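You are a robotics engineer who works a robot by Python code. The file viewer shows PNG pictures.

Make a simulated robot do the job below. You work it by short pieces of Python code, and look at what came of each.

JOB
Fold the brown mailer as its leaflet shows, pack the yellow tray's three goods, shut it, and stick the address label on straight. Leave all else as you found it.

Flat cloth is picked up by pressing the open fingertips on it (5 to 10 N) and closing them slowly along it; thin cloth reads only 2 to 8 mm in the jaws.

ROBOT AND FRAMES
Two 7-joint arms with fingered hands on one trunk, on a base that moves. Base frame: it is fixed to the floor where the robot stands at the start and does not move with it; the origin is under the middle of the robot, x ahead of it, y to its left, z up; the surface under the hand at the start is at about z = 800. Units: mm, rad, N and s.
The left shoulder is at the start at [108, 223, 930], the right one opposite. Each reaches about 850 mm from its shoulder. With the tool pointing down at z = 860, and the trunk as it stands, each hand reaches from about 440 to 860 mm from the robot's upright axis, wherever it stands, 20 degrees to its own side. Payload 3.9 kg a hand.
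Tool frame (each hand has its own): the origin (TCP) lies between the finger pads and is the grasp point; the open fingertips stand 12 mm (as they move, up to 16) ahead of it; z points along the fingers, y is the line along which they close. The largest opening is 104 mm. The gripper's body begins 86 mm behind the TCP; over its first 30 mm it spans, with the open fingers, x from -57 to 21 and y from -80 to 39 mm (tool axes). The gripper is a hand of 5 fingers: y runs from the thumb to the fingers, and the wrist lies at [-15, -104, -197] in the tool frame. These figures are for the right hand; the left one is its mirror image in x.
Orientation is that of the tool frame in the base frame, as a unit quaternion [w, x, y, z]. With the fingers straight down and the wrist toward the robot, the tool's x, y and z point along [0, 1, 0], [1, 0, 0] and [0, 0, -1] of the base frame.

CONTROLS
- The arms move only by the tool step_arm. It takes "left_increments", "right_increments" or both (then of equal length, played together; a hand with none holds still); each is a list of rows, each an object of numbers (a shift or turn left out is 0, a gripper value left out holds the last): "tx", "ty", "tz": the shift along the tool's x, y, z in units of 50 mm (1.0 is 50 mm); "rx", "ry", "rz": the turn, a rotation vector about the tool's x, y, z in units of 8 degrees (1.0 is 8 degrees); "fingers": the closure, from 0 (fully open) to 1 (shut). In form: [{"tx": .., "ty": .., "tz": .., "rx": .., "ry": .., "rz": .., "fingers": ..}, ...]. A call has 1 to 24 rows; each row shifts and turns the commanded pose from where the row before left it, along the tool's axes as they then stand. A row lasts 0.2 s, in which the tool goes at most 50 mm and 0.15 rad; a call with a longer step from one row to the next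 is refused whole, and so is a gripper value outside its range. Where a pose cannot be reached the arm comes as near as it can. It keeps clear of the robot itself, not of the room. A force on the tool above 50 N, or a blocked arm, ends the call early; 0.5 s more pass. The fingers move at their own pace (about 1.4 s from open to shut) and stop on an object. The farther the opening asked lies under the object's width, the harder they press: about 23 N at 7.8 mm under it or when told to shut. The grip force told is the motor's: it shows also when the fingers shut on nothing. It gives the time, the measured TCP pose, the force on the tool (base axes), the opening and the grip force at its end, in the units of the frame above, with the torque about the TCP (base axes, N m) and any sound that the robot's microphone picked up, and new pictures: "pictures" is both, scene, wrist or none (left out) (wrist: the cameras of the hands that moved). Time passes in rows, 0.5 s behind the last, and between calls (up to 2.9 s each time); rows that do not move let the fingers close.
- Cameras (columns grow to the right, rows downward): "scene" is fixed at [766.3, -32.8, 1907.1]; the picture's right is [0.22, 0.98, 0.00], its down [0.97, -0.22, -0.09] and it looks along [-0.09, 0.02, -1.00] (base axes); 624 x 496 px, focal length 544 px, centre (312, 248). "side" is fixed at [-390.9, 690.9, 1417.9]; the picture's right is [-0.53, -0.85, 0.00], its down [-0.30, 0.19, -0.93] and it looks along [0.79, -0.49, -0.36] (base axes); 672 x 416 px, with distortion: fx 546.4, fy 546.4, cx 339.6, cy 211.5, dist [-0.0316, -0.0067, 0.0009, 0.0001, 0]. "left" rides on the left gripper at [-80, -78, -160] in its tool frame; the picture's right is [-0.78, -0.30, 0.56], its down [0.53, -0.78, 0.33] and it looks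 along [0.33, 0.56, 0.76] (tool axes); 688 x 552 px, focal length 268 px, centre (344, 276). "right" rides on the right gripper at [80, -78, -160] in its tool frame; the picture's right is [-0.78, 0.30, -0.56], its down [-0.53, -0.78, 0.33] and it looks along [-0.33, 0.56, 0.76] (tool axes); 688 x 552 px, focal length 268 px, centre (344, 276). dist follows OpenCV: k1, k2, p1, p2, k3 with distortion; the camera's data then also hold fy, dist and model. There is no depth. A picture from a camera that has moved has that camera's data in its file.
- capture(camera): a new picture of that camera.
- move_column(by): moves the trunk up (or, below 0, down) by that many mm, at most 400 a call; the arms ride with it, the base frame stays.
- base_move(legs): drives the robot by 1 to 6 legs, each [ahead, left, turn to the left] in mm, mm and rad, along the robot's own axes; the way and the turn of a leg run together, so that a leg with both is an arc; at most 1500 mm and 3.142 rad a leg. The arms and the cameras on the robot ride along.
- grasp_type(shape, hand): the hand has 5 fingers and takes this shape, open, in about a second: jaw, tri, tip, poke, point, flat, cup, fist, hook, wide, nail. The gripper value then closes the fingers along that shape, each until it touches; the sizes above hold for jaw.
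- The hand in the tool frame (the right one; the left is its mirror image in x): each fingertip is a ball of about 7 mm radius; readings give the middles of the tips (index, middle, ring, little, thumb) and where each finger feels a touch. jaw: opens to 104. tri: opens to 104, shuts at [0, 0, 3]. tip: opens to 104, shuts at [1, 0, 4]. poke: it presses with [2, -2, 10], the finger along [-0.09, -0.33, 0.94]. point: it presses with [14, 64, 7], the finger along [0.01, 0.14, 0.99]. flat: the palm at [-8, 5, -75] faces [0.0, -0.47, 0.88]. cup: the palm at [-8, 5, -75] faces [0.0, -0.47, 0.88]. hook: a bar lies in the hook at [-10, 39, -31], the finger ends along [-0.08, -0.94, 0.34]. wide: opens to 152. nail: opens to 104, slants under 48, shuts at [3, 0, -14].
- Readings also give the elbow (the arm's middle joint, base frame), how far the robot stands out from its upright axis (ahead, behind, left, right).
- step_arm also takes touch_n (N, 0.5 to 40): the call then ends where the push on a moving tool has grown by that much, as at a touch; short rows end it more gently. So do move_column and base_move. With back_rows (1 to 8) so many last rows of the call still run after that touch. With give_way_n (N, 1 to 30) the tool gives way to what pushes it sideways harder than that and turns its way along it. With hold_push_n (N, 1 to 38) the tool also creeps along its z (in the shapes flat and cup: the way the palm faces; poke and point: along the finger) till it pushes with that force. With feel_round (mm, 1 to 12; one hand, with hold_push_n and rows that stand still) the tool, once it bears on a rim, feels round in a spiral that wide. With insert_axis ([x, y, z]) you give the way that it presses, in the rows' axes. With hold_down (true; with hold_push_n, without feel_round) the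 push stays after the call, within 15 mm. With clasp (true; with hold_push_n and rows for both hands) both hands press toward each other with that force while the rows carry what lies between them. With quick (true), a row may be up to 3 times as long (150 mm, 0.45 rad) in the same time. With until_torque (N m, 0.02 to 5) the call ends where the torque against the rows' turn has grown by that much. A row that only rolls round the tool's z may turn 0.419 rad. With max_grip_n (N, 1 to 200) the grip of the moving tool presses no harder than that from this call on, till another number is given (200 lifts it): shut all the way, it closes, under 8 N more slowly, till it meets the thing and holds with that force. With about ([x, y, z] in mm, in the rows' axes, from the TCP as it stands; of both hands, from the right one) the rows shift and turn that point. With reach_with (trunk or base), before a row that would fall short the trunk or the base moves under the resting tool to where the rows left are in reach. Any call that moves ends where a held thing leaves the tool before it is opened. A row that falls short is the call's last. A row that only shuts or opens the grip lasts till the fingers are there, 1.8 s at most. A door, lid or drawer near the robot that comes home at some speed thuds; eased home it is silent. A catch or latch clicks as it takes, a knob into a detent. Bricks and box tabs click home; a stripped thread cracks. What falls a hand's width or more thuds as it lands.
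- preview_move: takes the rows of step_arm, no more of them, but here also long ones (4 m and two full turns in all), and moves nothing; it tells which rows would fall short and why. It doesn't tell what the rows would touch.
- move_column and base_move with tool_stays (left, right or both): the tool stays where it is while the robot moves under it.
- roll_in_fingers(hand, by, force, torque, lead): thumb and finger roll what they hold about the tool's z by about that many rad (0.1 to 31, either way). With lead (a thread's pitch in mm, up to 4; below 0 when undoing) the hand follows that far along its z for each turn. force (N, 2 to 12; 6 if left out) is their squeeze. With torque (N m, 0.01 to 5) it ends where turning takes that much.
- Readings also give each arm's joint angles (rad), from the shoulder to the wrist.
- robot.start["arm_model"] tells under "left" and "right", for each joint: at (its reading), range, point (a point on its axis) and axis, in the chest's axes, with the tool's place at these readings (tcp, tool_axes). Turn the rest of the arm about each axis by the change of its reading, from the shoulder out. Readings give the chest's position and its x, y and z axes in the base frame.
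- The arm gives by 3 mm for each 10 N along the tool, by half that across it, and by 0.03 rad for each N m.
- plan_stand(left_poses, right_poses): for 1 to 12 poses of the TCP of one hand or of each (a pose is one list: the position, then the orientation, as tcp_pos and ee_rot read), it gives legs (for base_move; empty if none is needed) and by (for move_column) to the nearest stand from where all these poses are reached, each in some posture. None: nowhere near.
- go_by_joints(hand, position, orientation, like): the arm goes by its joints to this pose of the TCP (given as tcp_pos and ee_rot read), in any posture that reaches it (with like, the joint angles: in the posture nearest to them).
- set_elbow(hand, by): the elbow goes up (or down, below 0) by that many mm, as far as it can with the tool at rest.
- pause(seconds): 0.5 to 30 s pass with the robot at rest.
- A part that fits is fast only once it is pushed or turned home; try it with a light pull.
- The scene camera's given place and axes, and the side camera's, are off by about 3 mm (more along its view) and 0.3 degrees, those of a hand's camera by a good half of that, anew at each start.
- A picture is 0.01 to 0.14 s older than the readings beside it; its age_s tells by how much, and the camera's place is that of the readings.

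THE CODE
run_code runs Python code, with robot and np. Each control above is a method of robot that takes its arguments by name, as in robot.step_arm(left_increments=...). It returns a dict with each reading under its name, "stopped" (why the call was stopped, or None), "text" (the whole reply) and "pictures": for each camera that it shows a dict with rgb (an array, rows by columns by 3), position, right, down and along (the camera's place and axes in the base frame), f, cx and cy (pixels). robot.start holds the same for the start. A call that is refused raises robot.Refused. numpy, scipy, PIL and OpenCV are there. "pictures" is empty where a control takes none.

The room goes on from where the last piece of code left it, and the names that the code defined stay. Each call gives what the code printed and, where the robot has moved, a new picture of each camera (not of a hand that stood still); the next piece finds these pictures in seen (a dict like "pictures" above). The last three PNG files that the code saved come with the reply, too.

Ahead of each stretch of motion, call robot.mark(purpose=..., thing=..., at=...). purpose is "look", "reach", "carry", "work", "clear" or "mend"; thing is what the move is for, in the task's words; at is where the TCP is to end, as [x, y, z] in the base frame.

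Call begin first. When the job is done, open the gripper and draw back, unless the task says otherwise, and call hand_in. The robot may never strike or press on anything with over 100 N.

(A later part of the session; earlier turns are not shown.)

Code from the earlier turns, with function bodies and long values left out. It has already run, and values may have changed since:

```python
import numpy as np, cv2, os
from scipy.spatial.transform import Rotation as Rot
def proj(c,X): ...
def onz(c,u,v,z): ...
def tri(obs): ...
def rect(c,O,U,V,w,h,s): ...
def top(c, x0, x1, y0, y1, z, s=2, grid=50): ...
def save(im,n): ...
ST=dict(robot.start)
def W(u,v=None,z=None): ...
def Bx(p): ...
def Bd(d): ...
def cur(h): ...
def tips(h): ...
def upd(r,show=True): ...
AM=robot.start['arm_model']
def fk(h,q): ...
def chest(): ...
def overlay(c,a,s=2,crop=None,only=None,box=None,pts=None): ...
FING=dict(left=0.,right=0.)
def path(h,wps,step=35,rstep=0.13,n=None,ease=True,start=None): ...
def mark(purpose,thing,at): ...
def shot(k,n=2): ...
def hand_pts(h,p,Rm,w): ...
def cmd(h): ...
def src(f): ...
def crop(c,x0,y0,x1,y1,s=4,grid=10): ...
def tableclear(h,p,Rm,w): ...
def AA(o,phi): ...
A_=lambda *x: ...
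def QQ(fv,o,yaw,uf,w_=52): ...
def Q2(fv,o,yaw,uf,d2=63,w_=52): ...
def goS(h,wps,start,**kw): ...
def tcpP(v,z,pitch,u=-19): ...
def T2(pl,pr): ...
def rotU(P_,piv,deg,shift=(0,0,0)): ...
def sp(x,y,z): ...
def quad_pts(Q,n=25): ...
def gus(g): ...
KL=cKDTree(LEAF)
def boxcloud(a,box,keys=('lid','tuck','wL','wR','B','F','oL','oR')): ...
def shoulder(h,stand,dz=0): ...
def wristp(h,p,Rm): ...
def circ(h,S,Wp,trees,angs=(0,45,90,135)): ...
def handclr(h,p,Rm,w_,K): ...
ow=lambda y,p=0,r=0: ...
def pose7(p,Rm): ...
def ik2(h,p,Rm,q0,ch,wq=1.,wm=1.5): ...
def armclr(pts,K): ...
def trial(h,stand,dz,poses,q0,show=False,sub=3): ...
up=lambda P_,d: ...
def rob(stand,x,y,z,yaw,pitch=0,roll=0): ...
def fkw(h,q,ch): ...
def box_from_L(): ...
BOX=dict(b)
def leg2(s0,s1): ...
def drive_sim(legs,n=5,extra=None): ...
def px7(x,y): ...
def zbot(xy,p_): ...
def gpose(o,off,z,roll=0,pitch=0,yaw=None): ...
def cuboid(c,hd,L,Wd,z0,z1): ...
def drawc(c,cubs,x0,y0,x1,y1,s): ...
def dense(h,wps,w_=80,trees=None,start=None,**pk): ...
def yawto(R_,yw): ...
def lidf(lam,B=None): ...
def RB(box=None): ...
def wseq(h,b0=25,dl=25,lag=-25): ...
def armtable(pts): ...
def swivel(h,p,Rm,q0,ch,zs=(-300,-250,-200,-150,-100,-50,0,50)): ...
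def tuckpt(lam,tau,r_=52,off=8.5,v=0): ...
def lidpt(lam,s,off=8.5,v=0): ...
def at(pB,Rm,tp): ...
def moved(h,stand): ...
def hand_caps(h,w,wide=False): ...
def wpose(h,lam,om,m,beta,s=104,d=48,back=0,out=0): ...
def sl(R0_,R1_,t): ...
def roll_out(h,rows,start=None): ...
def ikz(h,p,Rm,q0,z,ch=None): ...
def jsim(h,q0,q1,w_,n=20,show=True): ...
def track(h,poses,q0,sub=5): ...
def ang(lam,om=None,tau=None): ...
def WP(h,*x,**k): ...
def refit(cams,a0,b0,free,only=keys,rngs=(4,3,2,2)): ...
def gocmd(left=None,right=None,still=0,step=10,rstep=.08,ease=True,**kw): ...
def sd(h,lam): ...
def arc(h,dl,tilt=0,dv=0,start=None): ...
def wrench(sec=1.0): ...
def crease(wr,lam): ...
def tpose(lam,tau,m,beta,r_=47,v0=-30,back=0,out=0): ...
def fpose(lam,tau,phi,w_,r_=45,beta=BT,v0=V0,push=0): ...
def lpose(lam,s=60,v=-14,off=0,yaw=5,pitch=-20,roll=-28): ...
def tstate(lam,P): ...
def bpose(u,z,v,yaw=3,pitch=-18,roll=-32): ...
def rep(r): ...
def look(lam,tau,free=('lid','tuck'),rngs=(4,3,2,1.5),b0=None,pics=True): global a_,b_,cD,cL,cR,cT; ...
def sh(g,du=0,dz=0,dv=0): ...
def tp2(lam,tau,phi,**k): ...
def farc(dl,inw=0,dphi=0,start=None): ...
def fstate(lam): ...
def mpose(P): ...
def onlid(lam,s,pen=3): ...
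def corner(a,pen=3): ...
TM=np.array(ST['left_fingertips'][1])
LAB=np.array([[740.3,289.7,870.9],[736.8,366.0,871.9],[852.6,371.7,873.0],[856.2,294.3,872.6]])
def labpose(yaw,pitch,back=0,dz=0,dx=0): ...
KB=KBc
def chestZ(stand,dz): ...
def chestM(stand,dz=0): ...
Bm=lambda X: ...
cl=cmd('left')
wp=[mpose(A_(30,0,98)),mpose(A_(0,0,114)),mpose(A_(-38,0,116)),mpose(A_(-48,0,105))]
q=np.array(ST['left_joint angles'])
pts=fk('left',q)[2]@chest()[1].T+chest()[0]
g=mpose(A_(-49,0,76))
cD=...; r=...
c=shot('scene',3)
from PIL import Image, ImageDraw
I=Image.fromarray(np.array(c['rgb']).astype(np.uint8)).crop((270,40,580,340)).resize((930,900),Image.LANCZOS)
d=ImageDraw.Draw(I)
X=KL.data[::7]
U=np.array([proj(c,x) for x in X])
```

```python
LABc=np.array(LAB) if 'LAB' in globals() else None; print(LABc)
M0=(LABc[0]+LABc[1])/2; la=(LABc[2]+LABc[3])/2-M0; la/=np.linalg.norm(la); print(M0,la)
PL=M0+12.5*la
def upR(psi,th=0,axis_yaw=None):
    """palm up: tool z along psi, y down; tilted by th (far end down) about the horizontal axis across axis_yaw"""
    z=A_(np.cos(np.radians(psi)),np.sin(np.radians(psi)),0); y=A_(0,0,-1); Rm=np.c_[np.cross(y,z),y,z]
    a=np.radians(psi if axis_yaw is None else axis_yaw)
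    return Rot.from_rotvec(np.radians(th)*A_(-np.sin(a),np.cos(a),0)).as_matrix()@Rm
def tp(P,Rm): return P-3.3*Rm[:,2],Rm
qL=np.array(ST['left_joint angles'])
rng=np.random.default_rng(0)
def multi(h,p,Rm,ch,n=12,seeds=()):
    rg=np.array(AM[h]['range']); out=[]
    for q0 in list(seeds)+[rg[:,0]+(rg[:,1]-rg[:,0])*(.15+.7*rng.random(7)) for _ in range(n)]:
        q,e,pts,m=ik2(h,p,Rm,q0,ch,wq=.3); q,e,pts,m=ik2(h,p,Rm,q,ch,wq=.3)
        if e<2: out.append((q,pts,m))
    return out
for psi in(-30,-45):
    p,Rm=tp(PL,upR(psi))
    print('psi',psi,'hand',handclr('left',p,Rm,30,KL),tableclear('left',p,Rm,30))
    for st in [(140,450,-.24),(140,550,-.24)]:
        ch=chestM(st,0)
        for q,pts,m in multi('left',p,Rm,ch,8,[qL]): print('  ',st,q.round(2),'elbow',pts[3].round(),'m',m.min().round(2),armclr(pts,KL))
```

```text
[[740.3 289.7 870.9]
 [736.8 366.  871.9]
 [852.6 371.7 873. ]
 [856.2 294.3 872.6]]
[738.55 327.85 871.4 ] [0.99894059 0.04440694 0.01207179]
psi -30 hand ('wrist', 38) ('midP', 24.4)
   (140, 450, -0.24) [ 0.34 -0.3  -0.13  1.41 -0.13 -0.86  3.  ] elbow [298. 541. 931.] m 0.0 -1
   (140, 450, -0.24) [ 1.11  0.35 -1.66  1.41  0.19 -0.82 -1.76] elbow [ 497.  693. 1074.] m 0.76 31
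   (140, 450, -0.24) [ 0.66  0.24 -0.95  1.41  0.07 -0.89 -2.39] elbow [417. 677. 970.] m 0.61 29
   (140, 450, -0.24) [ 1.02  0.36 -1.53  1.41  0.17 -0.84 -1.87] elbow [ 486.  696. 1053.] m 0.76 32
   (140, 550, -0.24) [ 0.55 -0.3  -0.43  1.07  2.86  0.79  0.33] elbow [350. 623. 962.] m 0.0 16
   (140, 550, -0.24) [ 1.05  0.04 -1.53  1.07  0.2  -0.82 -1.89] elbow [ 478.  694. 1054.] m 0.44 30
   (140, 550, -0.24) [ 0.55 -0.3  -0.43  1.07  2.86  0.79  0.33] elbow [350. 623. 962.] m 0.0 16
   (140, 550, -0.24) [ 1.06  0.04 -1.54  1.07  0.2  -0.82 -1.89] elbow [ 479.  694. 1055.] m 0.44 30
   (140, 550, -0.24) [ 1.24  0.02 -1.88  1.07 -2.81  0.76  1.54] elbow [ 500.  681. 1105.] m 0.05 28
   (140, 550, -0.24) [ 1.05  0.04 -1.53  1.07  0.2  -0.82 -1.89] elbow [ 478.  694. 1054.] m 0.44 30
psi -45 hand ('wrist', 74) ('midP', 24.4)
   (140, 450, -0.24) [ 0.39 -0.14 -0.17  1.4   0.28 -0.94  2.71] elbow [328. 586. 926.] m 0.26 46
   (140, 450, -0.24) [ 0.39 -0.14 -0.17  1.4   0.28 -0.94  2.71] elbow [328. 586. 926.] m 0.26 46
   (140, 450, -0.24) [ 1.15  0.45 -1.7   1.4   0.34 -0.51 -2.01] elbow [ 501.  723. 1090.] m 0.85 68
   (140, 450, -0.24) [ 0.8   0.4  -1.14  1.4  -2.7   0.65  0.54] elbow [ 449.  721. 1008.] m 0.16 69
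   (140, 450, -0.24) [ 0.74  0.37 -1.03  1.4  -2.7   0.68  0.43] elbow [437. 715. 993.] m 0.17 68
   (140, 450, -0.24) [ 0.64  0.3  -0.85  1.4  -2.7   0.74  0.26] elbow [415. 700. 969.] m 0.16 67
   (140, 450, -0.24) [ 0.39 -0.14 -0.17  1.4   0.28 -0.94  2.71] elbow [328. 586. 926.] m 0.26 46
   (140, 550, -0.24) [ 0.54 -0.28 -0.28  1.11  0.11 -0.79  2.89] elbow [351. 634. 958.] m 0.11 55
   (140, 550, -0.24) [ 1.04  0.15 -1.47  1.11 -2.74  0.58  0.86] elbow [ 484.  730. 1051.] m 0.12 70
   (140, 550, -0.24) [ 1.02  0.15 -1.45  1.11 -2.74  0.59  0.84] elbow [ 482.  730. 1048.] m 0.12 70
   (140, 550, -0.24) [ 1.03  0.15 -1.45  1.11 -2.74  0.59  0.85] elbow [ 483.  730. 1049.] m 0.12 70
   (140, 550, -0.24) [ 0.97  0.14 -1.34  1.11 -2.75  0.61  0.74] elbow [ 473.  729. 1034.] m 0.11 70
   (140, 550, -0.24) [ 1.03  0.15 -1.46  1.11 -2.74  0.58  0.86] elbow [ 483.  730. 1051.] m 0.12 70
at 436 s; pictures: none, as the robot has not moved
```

```python
PSI=-42
S0=np.array(ST['robot x, y, heading'],float); S1=np.array([112,450,S0[2]]); dS=np.r_[S1[:2]-S0[:2],0]
Rg=upR(PSI); pg,_=tp(PL,Rg)
pre=pg-42*Rg[:,2]
def chest_at(S):
    cp,cR_=chest(); s0=np.array(ST['robot x, y, heading'],float); Rz=Rot.from_euler('z',S[2]-s0[2]).as_matrix()
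    return Rz@(cp-[s0[0],s0[1],0])+[S[0],S[1],0],Rz@cR_
def sweep(h,q,w_,Sa,Sb,n=30):
    o=[]
    for t in np.linspace(0,1,n):
        ch=chest_at(Sa+(Sb-Sa)*t); p,Rm=fkw(h,q,ch); pts=fk(h,q)[2]@ch[1].T+ch[0]; o.append((handclr(h,p,Rm,w_,KL)[1],armclr(pts,KL)))
    return np.min(o,0)
for zc in(1100,1130,1160,1190):
    pc=np.r_[pre[:2],zc]
    for q0 in([1.11,.35,-1.66,1.41,.19,-.82,-1.76],[.8,.35,-1.1,1.41,.19,-.82,-2.1],[1.5,.5,-1.8,1.6,.19,-.82,-1.76]):
        q,e,pts,m=ik2('left',pc,Rg,np.array(q0),chest_at(S1),wm=.3)
        print(zc,round(e,1),q.round(2),'elbow',pts[3].round(),'sweep',sweep('left',q,35,S0,S1))
print(ST['left_elbow'],ST['right_elbow'],chest()[0])
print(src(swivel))
```

```text
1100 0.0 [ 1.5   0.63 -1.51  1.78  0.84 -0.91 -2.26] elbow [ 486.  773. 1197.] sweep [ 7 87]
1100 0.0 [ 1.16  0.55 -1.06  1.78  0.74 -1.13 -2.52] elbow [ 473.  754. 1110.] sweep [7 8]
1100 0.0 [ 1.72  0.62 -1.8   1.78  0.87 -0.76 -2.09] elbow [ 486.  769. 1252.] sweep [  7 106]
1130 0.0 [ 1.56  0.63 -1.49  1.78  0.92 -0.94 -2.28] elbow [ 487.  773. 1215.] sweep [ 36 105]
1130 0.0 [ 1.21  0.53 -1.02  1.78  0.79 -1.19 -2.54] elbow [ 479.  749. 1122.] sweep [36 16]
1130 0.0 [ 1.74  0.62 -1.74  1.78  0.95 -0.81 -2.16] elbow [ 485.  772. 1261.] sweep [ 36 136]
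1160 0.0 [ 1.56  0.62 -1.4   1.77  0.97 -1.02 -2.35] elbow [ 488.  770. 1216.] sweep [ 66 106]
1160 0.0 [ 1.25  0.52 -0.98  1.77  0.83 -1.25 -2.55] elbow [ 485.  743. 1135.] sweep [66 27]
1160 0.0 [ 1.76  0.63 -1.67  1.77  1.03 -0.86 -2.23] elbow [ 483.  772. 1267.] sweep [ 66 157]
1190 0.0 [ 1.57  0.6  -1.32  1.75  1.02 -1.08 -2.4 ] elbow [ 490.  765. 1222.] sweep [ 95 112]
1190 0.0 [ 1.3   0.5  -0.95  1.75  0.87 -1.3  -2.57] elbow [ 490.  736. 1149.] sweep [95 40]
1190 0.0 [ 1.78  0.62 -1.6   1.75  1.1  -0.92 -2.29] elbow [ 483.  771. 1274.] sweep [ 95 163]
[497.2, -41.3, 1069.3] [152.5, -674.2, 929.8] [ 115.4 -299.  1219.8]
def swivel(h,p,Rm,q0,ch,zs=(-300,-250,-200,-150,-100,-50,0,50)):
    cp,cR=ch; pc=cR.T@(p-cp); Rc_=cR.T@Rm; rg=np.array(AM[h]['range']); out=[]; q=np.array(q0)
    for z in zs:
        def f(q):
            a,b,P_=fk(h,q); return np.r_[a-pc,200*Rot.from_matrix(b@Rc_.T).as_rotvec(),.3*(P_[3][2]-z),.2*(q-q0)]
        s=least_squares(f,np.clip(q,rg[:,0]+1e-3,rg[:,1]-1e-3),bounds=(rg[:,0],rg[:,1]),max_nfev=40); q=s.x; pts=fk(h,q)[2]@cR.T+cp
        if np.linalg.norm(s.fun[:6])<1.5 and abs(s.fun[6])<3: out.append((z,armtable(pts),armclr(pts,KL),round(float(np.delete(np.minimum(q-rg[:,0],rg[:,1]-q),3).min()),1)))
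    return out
at 436 s; pictures: none, as the robot has not moved
```

```python
zc=1165
pcL=np.r_[pre[:2],zc]-dS
qc,e,pts,m=ik2('left',pcL,Rg,np.array([1.5,.62,-1.4,1.77,.97,-1.02,-2.35]),chest(),wm=.3); print(qc.round(2),e,pts[3].round())
cl=cmd('left'); qL=np.array(ST['left_joint angles'])
p1=cl[0]+[0,0,32]
q1,_,_,_=ik2('left',p1,cl[1],qL,chest(),wm=.3)
wpL=[(p1,cl[1],1.0)]
for t in(.2,.4,.6,.8):
    pj,Rj=fkw('left',q1+(qc-q1)*t,chest()); wpL.append((pj,Rj,max(.66,1-.85*t))); print(t,pj.round(),Bx(pj).round())
wpL.append((pcL,Rg,.66))
dense('left',wpL,w_=35,start=cl,step=40,rstep=.14)
# right
qR=np.array(ST['right_joint angles']); cr=cmd('right')
for rel,yaw,pit in[((370,-370,1010),20,25),((360,-340,1000),20,30),((340,-330,1000),10,35)]:
    p=A_(S0[0]+rel[0],S0[1]+rel[1],rel[2]); Rm=ow(yaw,pit,0)
    q=qR
    for t in np.linspace(0,1,6)[1:]: q,e,pts,m=ik2('right',cr[0]+(p-cr[0])*t,sl(cr[1],Rm,t),q,chest(),wm=.3)
    print(rel,round(e,1),q.round(2),pts[3].round(),sweep('right',q,45,S0,S1))
```

```text
[ 1.55  0.62 -1.38  1.77  0.98 -1.03 -2.36] 0.0004960783830423542 [ 517.   11. 1216.]
0.2 [ 632. -433.  936.] [-22.   7. 136.]
0.4 [ 676. -405.  976.] [ 12.  45. 176.]
0.6 [ 718. -391. 1034.] [ 48.  71. 234.]
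0.8 [ 743. -391. 1102.] [ 72.  78. 302.]
rows 30 err 0.0
  tree 0 hand ('cam', 265) [ 740. -397. 1101.] arm 109 [ 601. -465.  890.]
  tree 1 hand ('mid', -3) [ 601. -465.  890.] arm 151 [ 601. -465.  890.]
(370, -370, 1010) 0.1 [ 0.94  1.47 -1.16  2.11  1.27 -0.33  0.15] [  66. -850. 1196.] [ 78 283]
(360, -340, 1000) 0.1 [ 0.95  1.49 -1.28  2.2   0.6  -0.21  0.77] [  62. -850. 1196.] [ 74 279]
(340, -330, 1000) 0.0 [ 0.55  1.52 -1.02  2.37 -0.26 -0.46  1.59] [  48. -848. 1195.] [ 90 291]
at 436 s; pictures: scene, side
```

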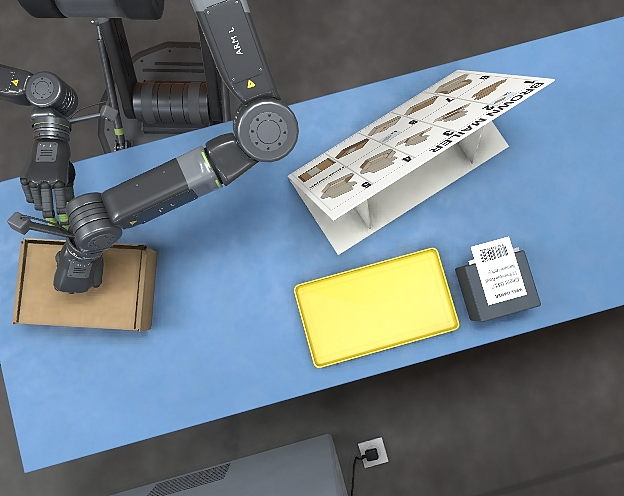

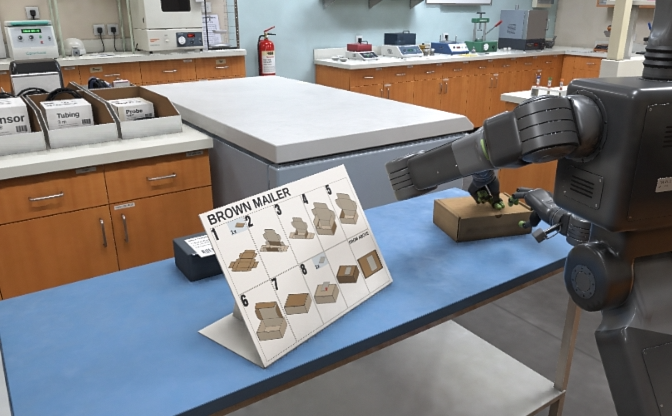

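```python
rv=Rot.from_matrix(Rg@cl[1].T).as_rotvec(); print(np.linalg.norm(rv),rv/np.linalg.norm(rv), 'long axis',cl[1]@A_(-15,104,197)/223)
for name,v in(('short',rv),('long',-rv/np.linalg.norm(rv)*(2*np.pi-np.linalg.norm(rv)))):
    q=qL; print(name)
    for t in np.linspace(0,1,11)[1:]:
        p=p1+(pcL-p1)*t; Rm=Rot.from_rotvec(v*t).as_matrix()@cl[1]
        q,e,pts,m=ik2('left',p,Rm,q,chest(),wm=.3); print('  ',round(t,1),round(e),q.round(2),pts[3].round(),handclr('left',p,Rm,35,KB),armclr(pts,KL))
for rel,yaw,pit in[((400,-370,1000),5,45),((390,-350,980),5,50),((390,-380,980),-5,50)]:
    p=A_(S0[0]+rel[0],S0[1]+rel[1],rel[2]); Rm=ow(yaw,pit,0)
    q=qR
    for t in np.linspace(0,1,6)[1:]: q,e,pts,m=ik2('right',cr[0]+(p-cr[0])*t,sl(cr[1],Rm,t),q,chest(),wm=.3)
    print(rel,round(e,1),q.round(2),pts[3].round(),sweep('right',q,45,S0,S1))
```

```text
2.4817323244349287 [-0.45357138  0.50066848  0.7372951 ] long axis [ 0.10181286 -0.59600809 -0.79802361]
short
   0.1 0 [ 1.07  0.48 -1.24  1.65  0.98 -0.97  1.42] [ 493.  -24. 1077.] ('mid', 38) 107
   0.2 0 [ 1.03  0.51 -1.15  1.68  0.99 -0.98  1.61] [ 487.  -11. 1073.] ('mid', 61) 105
   0.3 0 [ 1.    0.54 -1.07  1.71  0.98 -0.99  1.82] [ 482.   -2. 1068.] ('mid', 84) 104
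   0.4 0 [ 0.97  0.55 -0.99  1.75  0.95 -1.01  2.05] [ 477.    3. 1062.] ('mid', 107) 104
   0.5 0 [ 0.94  0.54 -0.91  1.78  0.91 -1.06  2.29] [ 473.    3. 1056.] ('palm', 126) 104
   0.6 0 [ 0.92  0.52 -0.83  1.81  0.85 -1.12  2.54] [ 472.   -3. 1050.] ('palm', 144) 104
   0.7 0 [ 0.91  0.47 -0.75  1.83  0.79 -1.2   2.77] [ 472.  -17. 1044.] ('palm', 166) 104
   0.8 0 [ 0.91  0.4  -0.67  1.83  0.73 -1.31  3.  ] [ 475.  -37. 1041.] ('midP', 190) 106
   0.9 0 [ 0.83  0.12 -0.37  1.81  0.5  -1.56  3.  ] [ 455. -121. 1009.] ('midP', 214) 145
   1.0 0 [ 0.85 -0.16 -0.14  1.77  0.22 -1.71  3.  ] [ 437. -205. 1018.] ('midP', 241) 216
long
   0.1 0 [ 1.24  0.39 -1.37  1.57  1.05 -1.06  0.9 ] [ 515.  -58. 1119.] ('mid', 44) 123
   0.2 0 [ 1.36  0.34 -1.43  1.54  1.1  -1.13  0.57] [ 526.  -75. 1153.] ('mid', 72) 142
   0.3 0 [ 1.46  0.3  -1.49  1.52  1.12 -1.18  0.27] [ 531.  -89. 1184.] ('idx', 96) 164
   0.4 0 [ 1.55  0.28 -1.54  1.54  1.11 -1.21 -0.03] [ 533.  -97. 1211.] ('idx', 118) 184
   0.5 0 [ 1.63  0.29 -1.61  1.58  1.09 -1.21 -0.31] [ 532.  -96. 1235.] ('idx', 139) 201
   0.6 0 [ 1.7   0.31 -1.67  1.65  1.05 -1.18 -0.6 ] [ 531.  -87. 1256.] ('idx', 160) 212
   0.7 0 [ 1.77  0.36 -1.73  1.72  1.01 -1.11 -0.91] [ 527.  -69. 1274.] ('idx', 182) 221
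   0.8 0 [ 1.83  0.44 -1.79  1.77  0.98 -1.01 -1.25] [ 522.  -44. 1291.] ('idxP', 200) 230
   0.9 0 [ 1.9   0.52 -1.86  1.8   0.99 -0.88 -1.64] [ 513.  -17. 1305.] ('idxP', 219) 240
   1.0 0 [ 1.97  0.59 -1.92  1.77  1.09 -0.71 -2.12] [ 501.    7. 1319.] ('midP', 241) 250
(400, -370, 1000) 0.0 [ 0.5   1.37 -0.95  2.16 -0.63 -0.46  1.88] [  71. -845. 1152.] [ 58 246]
(390, -350, 980) 0.0 [ 0.41  1.32 -0.99  2.16 -0.97 -0.58  2.09] [  72. -840. 1132.] [ 52 232]
(390, -380, 980) 0.0 [ 0.38  1.3  -0.97  2.18 -0.82 -0.75  1.97] [  72. -839. 1128.] [ 61 232]
at 436 s; pictures: none, as the robot has not moved
```

```python
vlong=-rv/np.linalg.norm(rv)*(2*np.pi-np.linalg.norm(rv)); RL=lambda t:Rot.from_rotvec(vlong*t).as_matrix()@cl[1]
TC=.76
wpL=[(cl[0]+[0,0,30],RL(.02),1.0)]+[(p1+(pcL-p1)*s,RL(TC*s),max(.66,1-.7*s)) for s in(.25,.5,.75,1)]
pcR=A_(S0[0]+390,S0[1]-370,985); RcR=ow(0,45,0)
wpR=[(cr[0]+A_(-8,-25,30),sl(cr[1],RcR,.15),None),(pcR,RcR,None)]
kw=dict(step=40,rstep=.145)
rowsL,_=path('left',wpL,start=cl,**kw); N=len(rowsL); rowsR,_=path('right',wpR,start=cr,step=20,rstep=.1); print(N,len(rowsR))
rowsR=rowsR+[{'tx':0.}]*(N-len(rowsR))
def rollrows(p,Rm,rows):
    o=[]
    for r_ in rows:
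        p=p+Rm@np.array([r_.get(k,0) for k in('tx','ty','tz')])*50; Rm=Rm@Rot.from_rotvec(np.array([r_.get(k,0) for k in('rx','ry','rz')])*np.radians(8)).as_matrix(); o.append((p,Rm))
    return o
from scipy.spatial.distance import cdist
def hh(gl,gr,wl=35,wr=45):
    N1,X1,R1=hand_pts('left',*gl,wl); N2,X2,R2=hand_pts('right',*gr,wr); D=cdist(X1,X2)-R1[:,None]-R2[None]; i,j=np.unravel_index(D.argmin(),D.shape); return N1[i],N2[j],int(D.min())
oL=rollrows(*cl,rowsL); oR=rollrows(*cr,rowsR)
print([hh(a,b)[2] for a,b in zip(oL,oR)]); print([handclr('left',*a,35,KB)[1] for a in oL][:8],[handclr('right',*a,45,KB)[1] for a in oR][:8])
pr=robot.preview_move(left_increments=rowsL[:24],right_increments=rowsR[:24]); print(pr['text'][:1500])
```

```text
22 14
[17, 27, 42, 62, 85, 105, 118, 132, 143, 154, 167, 183, 204, 219, 226, 234, 241, 249, 259, 266, 275, 280]
[5, 30, 47, 61, 73, 86, 99, 111] [48, 61, 62, 63, 64, 67, 72, 80]
every row is in reach
left fingertips at the last pose, as now bent (base frame): [[748.0, -395.0, 1164.0], [746.0, -403.0, 1179.0], [686.0, -413.0, 1198.0], [682.0, -421.0, 1205.0], [737.0, -410.0, 1155.0]]
right fingertips at the last pose, as now bent (base frame): [[553.0, -669.0, 1003.0], [552.0, -687.0, 1003.0], [485.0, -703.0, 1019.0], [479.0, -715.0, 1023.0], [510.0, -678.0, 961.0]]
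at 436 s; pictures: scene, side
```

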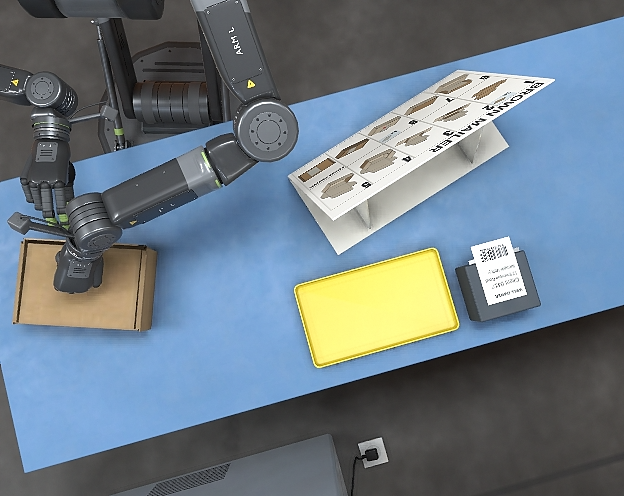

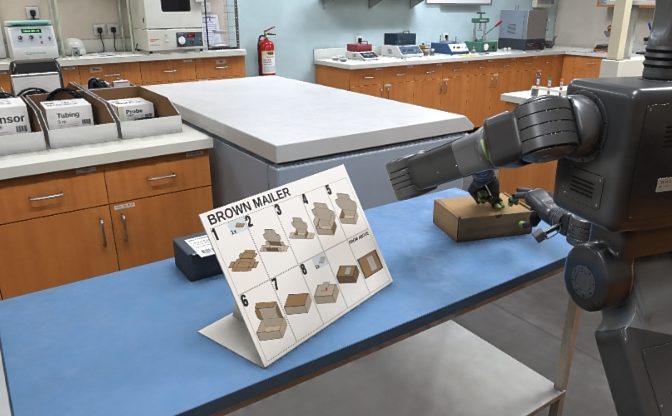

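```python
mark('clear','mailer lid',pcL)
r=upd(robot.step_arm(left_increments=rowsL,right_increments=rowsR)); FING['left']=.66
for h in('left','right'): print(h,np.round(ST[h+'_joint angles'],2),ST[h+'_elbow'],sweep(h,np.array(ST[h+'_joint angles']),40,S0,S1))
print(ST['left_fingertips'],ST['left_grip_width'],ST['stands out'],ST['chest position'])
cT=shot('scene',2); cD=shot('side',2); cR=shot('right',2); cL=shot('left',2)
save(overlay(cD,ang(0,87,90),s=6,crop=(410,140,570,260)),'c.png')
save(overlay(cT,ang(0,87,90),s=5,crop=(0,210,190,360)),'b.png')
```

```text
t 441.4 stopped: None
  l tcpB [ 78.3  69.5 364.8] F [-0.6  0.3  0.4] w 11.1 gf 0.1 idx [ 74.1  74.5 361.8] th [ 68.6  59.9 355.8]
  r tcpB [ -51.2 -255.4  185. ] F [ 0.8 -0.4  0.3] w 45.9 gf 0.1 idx [ -29.7 -240.6  202.5] th [ -69.9 -259.9  162.1]
   | left joints allow a turn about the tool's z of: [2.793, -2.793]
   | right joints allow a turn about the tool's z of: [1.92, -4.712]
left [ 1.85  0.44 -1.65  1.64  1.16 -1.09 -1.34] [520.8, -45.2, 1298.0] [ 81 184]
right [ 0.4   1.34 -0.91  2.22 -0.61 -0.62  1.81] [68.7, -841.8, 1139.1] [ 60 244]
[[-6.8, 0.2, -2.3], [10.0, -2.1, -7.9], [25.4, -7.8, -56.1], [35.9, -8.5, -61.5], [0.5, 13.8, -8.6]] 11.1 [620.0, 347.0, 410.0, 613.0] [114.4, -300.0, 1218.5]
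at 443 s; pictures: scene, right, left, side, c.png, b.png
```

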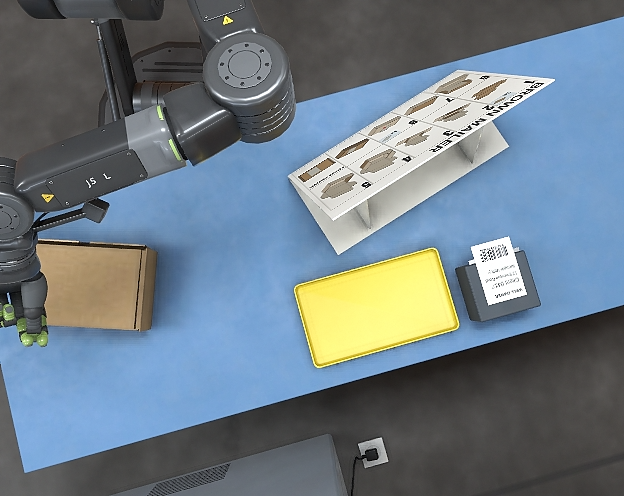

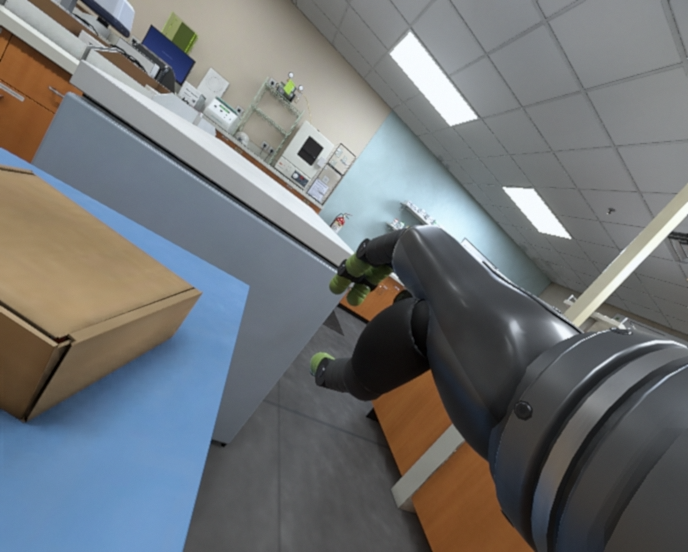

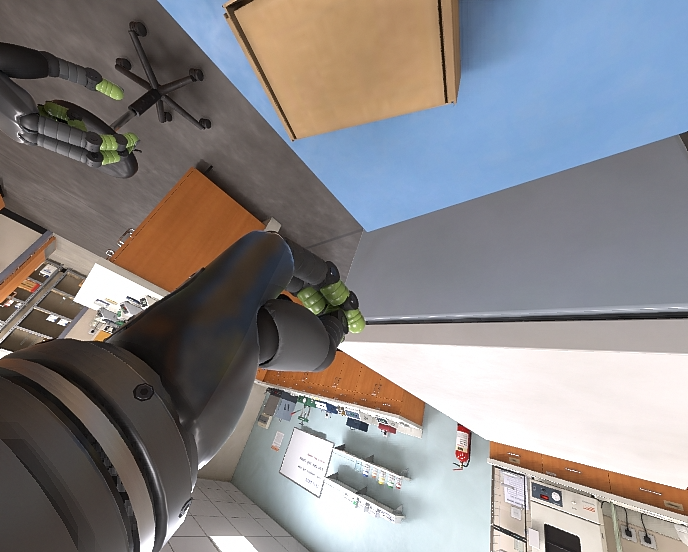

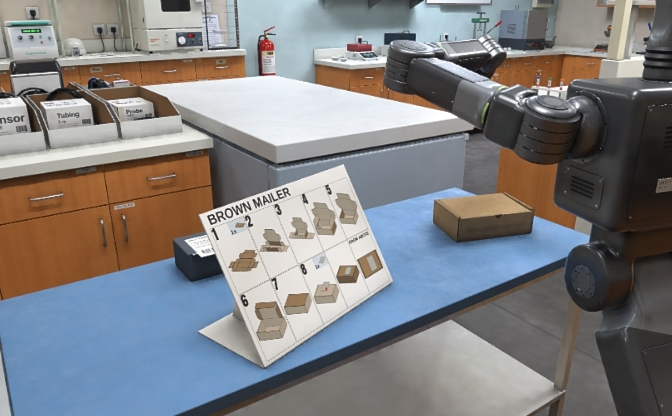

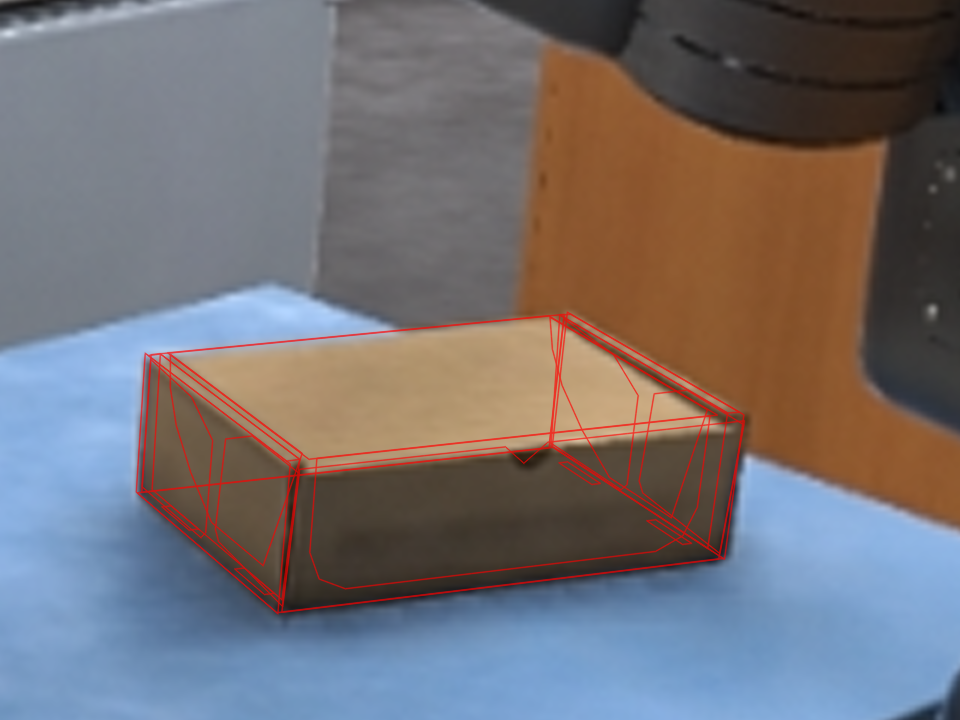

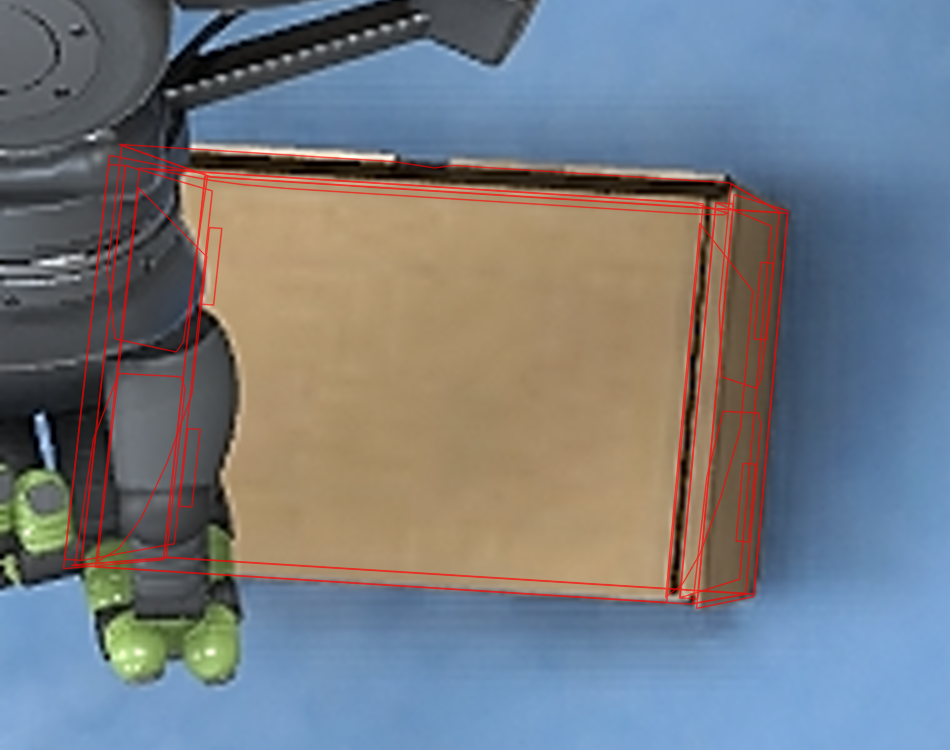

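```python
S0=np.array(ST['robot x, y, heading'],float); S1=np.array([112,450,S0[2]])
lg=leg2(S0,S1); print(lg)
mark('reach','address label',cur('left')[0]+np.r_[S1[:2]-S0[:2],0])
r=upd(robot.base_move(legs=[lg])); print(r['stopped'],ST['robot x, y, heading'],cur('left')[0].round(1))
cT=shot('scene',2); cD=shot('side',2); cR=shot('right',2); cL=shot('left',2)
```

```text
[-208.29978878672046, 729.3630358000107, 0.0]
t 447.4 stopped: None
  l tcpB [-170.9  804.9  365. ] F [ 0.3 -0.  -0.2] w 11.2 gf 0.0 idx [-175.   809.9  361.9] th [-180.5  795.3  356. ]
  r tcpB [-296.9  474.8  184.7] F [-0.9 -0.3 -0.1] w 45.9 gf 0.1 idx [-275.6  489.8  202.1] th [-315.6  470.1  161.8]
None [105.6, 464.0, -0.229] [ 713.5  375.  1165.4]
at 449 s; pictures: scene, right, left, side
```

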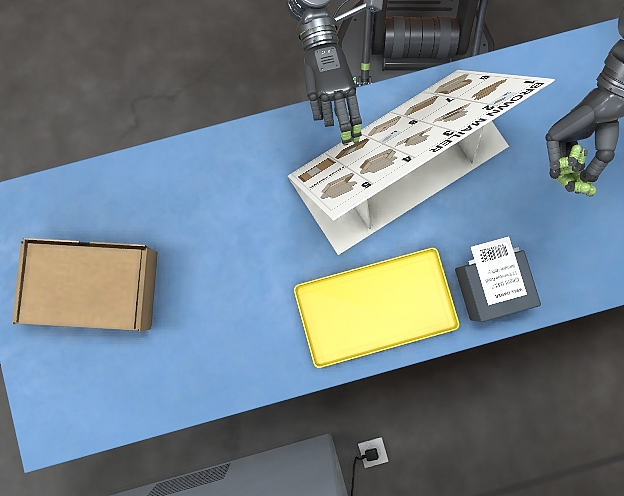

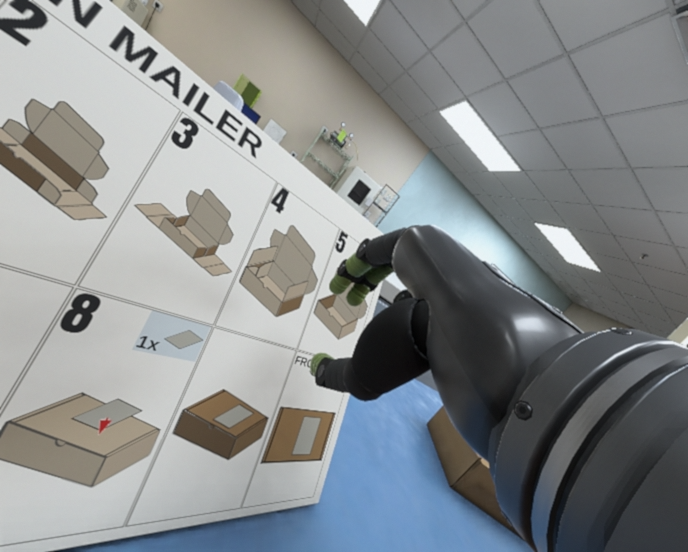

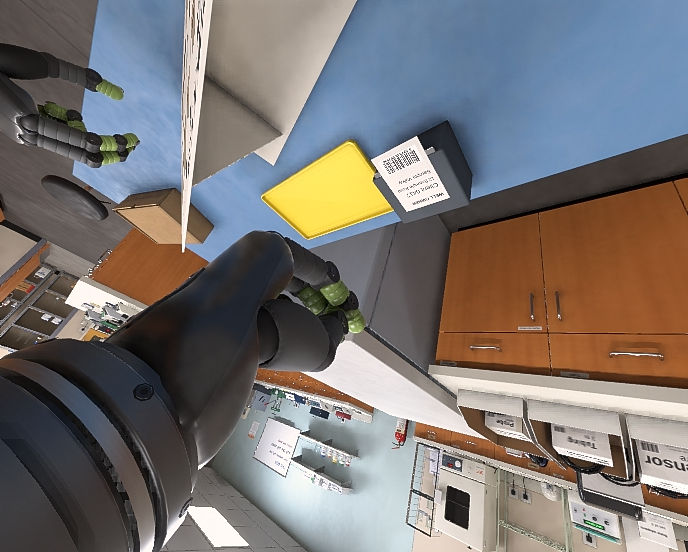

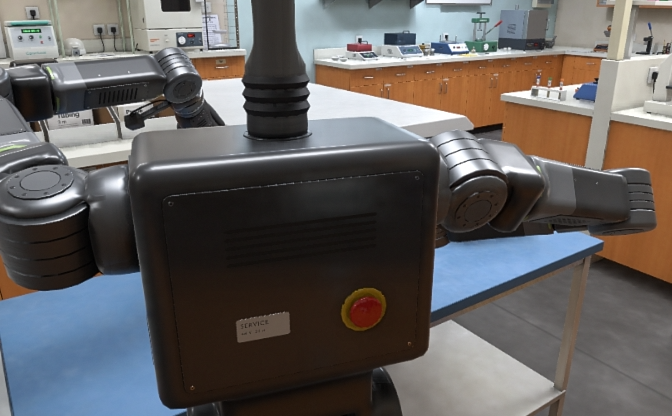

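```python
import cv2
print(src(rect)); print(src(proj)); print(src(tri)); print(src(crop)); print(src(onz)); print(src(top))
LF=np.array([(516,-21,800),(657,33,1052),(515,430,1055),(373,377,800)],float)
o=LF[2]; ex=(LF[1]-LF[2]); ex/=np.linalg.norm(ex); ey=(LF[3]-LF[2]); ey-=ex*(ey@ex); ey/=np.linalg.norm(ey)
cR=shot('right',6)
s=4; xs=np.arange(160,430,1/s); ys=np.arange(150,300,1/s); G=o+xs[None,:,None]*ex+ys[:,None,None]*ey
def projN(c,G):
    D=G-np.array(c['position']); z=D@np.array(c['along']); return (c['cx']+c['f']*(D@np.array(c['right']))/z).astype(np.float32),(c['cy']+c['f']*(D@np.array(c['down']))/z).astype(np.float32)
mx,my=projN(cR,G); IM=cv2.remap(np.array(cR['rgb']).astype(np.uint8),mx,my,cv2.INTER_CUBIC); Image.fromarray(IM).save('a.png')
Image.fromarray(np.array(cL['rgb']).astype(np.uint8)).crop((350,105,490,235)).resize((980,910),Image.BICUBIC).save('b.png')
```

```text
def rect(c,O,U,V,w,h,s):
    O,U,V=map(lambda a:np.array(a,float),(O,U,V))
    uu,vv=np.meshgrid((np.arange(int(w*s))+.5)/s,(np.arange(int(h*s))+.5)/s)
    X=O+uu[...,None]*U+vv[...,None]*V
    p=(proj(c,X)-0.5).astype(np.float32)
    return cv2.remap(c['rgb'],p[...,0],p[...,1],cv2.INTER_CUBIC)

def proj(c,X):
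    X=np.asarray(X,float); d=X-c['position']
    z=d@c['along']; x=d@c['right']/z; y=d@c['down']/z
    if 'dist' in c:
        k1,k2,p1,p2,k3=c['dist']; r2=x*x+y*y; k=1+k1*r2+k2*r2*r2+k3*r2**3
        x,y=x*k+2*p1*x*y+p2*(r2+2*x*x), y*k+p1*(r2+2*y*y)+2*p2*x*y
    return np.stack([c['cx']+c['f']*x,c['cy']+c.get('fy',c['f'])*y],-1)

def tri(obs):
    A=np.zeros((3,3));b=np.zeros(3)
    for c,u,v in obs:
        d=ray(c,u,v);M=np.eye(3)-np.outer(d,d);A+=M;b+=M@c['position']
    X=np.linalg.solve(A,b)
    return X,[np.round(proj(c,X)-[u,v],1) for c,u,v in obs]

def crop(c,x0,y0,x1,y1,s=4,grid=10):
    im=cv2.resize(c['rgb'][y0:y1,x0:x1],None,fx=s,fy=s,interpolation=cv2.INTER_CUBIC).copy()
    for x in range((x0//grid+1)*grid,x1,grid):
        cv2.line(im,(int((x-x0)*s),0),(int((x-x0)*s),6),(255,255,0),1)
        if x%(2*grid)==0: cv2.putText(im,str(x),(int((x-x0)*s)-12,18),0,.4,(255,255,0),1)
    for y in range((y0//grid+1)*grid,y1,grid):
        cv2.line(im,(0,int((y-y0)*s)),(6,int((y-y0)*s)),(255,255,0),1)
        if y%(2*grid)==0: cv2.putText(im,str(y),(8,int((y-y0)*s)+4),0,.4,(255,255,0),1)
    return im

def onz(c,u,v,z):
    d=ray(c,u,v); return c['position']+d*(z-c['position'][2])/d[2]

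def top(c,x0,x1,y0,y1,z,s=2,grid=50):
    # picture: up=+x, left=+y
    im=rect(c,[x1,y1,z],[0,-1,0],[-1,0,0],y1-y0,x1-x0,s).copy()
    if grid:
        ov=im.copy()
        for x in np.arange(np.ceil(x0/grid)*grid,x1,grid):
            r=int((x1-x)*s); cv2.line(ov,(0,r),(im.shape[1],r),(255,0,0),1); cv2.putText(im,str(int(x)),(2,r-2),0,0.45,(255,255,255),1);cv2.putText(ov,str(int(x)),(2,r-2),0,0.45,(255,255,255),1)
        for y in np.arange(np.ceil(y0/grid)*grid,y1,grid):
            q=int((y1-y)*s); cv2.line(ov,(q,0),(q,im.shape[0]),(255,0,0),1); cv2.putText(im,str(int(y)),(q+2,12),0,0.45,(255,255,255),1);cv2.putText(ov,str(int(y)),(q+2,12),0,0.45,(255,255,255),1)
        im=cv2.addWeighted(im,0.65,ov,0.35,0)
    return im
at 452 s; pictures: a.png, b.png
```

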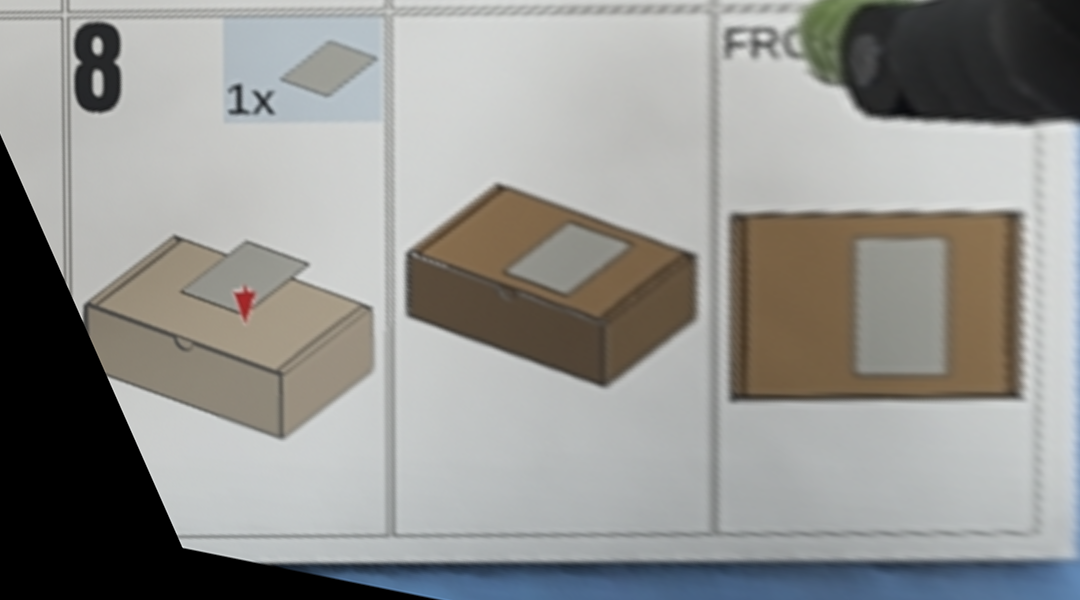

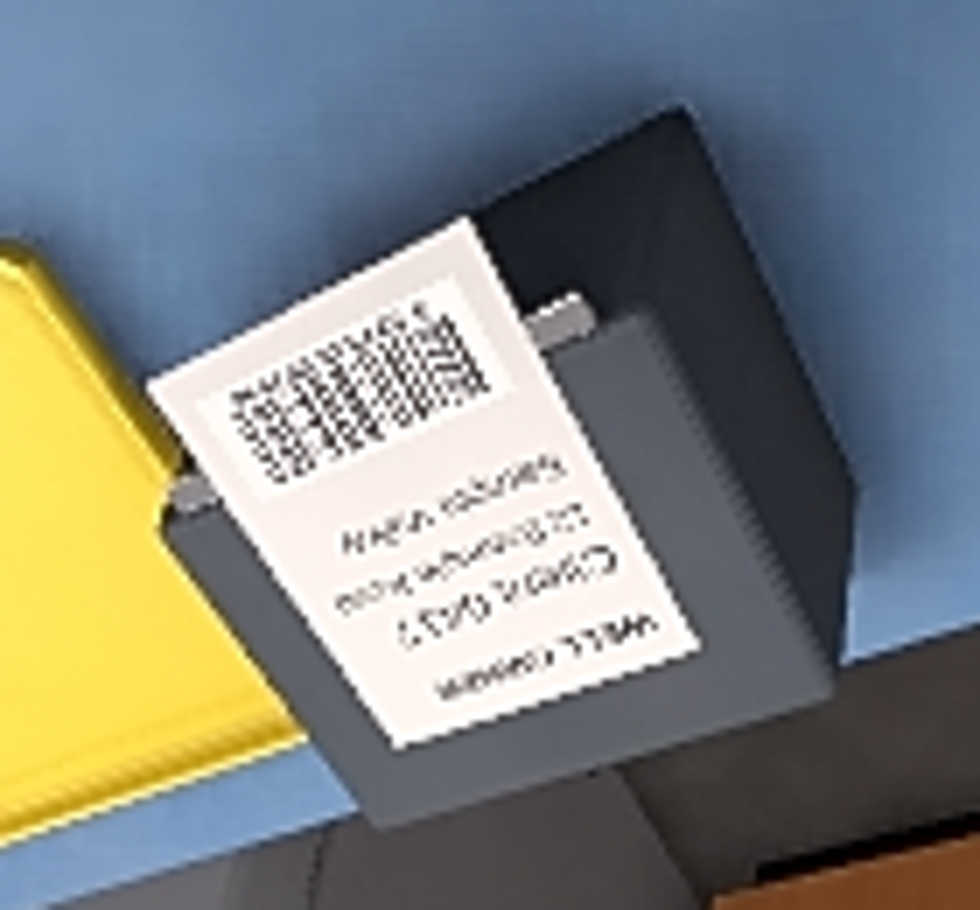

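```python
obsL=[(371.0,159.4),(416.9,135.7),(450.3,197.9),(406.7,212.1)]
print(proj(cL,LABc).round(1)); uT=proj(cT,LABc)
for (u,v),(a,b) in zip(obsL,uT): X,res=tri([(cL,u,v),(cT,a,b)]); print(X.round(1),res)
def labfit(c,X,rng_=2.5):
    """subpixel edges of the white label; returns its 4 corners in the picture"""
    g=c['rgb'].astype(float).min(2); U=proj(c,X); cen=U.mean(0); lines=[]
    from scipy.ndimage import map_coordinates
    for i in range(4):
        a,b=U[i],U[(i+1)%4]; t=(b-a)/np.linalg.norm(b-a); n=A_(-t[1],t[0],0)[:2]; n*=np.sign(n@(a-cen)); P_=[]
        for s in np.linspace(.1,.9,25):
            p=a+(b-a)*s; o=np.arange(-rng_,rng_+.01,.1); pr=map_coordinates(g,[(p[1]+o*n[1])-.5,(p[0]+o*n[0])-.5],order=1)
            hi,lo=pr[:6].mean(),pr[-6:].mean()
            if hi-lo>40: P_.append(p+n*(o[0]+((pr-lo)/(hi-lo)).clip(0,1).sum()*.1))
        P_=np.array(P_)
        for _ in range(3):
            m=P_.mean(0); d=np.linalg.svd(P_-m)[2][0]; e=np.abs((P_-m)@[-d[1],d[0]]); P_=P_[e<max(.25,np.percentile(e,75))]
        lines.append((m,d))
    out=[]
    for i in range(4):
        (m1,d1),(m2,d2)=lines[i-1],lines[i]; k=np.linalg.solve(np.c_[d1,-d2],m2-m1); out.append(m1+k[0]*d1)
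    return np.array(out)
UT=labfit(cT,LABc); UL=labfit(cL,LABc,3.5); X4=[]
for a,b in zip(UT,UL): X,res=tri([(cT,*a),(cL,*b)]); X4.append(X); print(X.round(1),res)
X4=np.array(X4); print([np.linalg.norm(X4[i]-X4[i-1]).round(1) for i in range(4)])
for u,v in[(350+583/7,105+293/7),(350+597/7,105+325/7)]: print('bar',onz(cL,u,v,869).round(1))
print('disp top front corner',onz(cL,350+655/7,105+312/7,870).round(1))
```

```text
[[371.2 154.9]
 [417.3 130.4]
 [451.4 194.1]
 [407.4 208.7]]
[741.9 288.6 877.5] [array([-0.9, -0.7]), array([0.7, 0.6])]
[738.4 364.4 878.7] [array([-1.1, -0.8]), array([0.7, 0.6])]
[852.7 369.8 880. ] [array([-0.6, -0.3]), array([0.5, 0.3])]
[856.5 293.1 879.4] [array([-0.6, -0.4]), array([0.6, 0.4])]
code287:16: RuntimeWarning: Mean of empty slice.
  m=P_.mean(0); d=np.linalg.svd(P_-m)[2][0]; e=np.abs((P_-m)@[-d[1],d[0]]); P_=P_[e<max(.25,np.percentile(e,75))]
numpy/_core/_methods.py:144: RuntimeWarning: invalid value encountered in scalar divide
  ret = ret.dtype.type(ret / rcount)
Traceback (most recent call last):
  File "code287", line 22, in <module>
    UT=labfit(cT,LABc); UL=labfit(cL,LABc,3.5); X4=[]
                           ~~~~~~^^^^^^^^^^^^^
  File "code287", line 16, in labfit
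    m=P_.mean(0); d=np.linalg.svd(P_-m)[2][0]; e=np.abs((P_-m)@[-d[1],d[0]]); P_=P_[e<max(.25,np.percentile(e,75))]
                    ~~~~~~~~~~~~~^^^^^^
numpy.linalg.LinAlgError: 1-dimensional array given. Array must be at least two-dimensional
at 452 s; pictures: none, as the robot has not moved
```

```python
cL1=cL; cT1=cT; XL1=np.array([tri([(cL,u,v),(cT,a,b)])[0] for (u,v),(a,b) in zip(obsL,uT)])
UT=labfit(cT,LABc); UL1=labfit(cL,XL1,3)
for a,b in zip(UT,UL1): X,res=tri([(cT,*a),(cL,*b)]); print(X.round(1),res)
cl=cmd('left')
rvv=Rot.from_matrix(Rg@cl[1].T).as_rotvec(); print(np.linalg.norm(rvv))
gpre=pg-48*Rg[:,2]+[0,0,38]
wp=[(cl[0]+(gpre-cl[0])*.45+A_(6,0,0),sl(cl[1],Rg,.6),0.),(gpre,Rg,0.)]
# dispenser cloud
Dp=np.array([[x,y,z] for x in np.arange(768,870,6) for y in np.arange(270,390,6) for z in (872,)]+[[773,y,z] for y in np.arange(270,390,6) for z in np.arange(802,872,6)]+[[x,388,z] for x in np.arange(773,870,6) for z in np.arange(802,872,6)]+[[x,y,873] for x in np.arange(738,770,4) for y in np.arange(290,367,4)])
from scipy.spatial import cKDTree
KD=cKDTree(Dp)
dense('left',wp,w_=104,trees=(KL,KD),start=cl,step=38,rstep=.14)
gocmd(left=wp,step=38,rstep=.14,preview=True)
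print(gpre.round(),tableclear('left',gpre,Rg,104))
```

```text
[742.4 287.8 878.7] [array([0.5, 0.5]), array([-0.7, -0.5])]
[738.7 364.4 879.2] [array([0.6, 0.4]), array([-0.8, -0.6])]
[852.6 369.3 879.7] [array([0.6, 0.3]), array([-0.6, -0.3])]
[856.  293.3 879.9] [array([0.6, 0.4]), array([-0.6, -0.4])]
0.9190968456645104
rows 10 err 0.0
  tree 0 hand ('wrist', 24) [718. 366. 947.] arm 22 [718. 366. 947.]
  tree 1 hand ('idx', 9) [717. 366. 929.] arm 213 [716. 365. 910.]
10 every row is in reach
[713. 363. 910.] ('mid', 41.9)
at 455 s; pictures: scene, side
```

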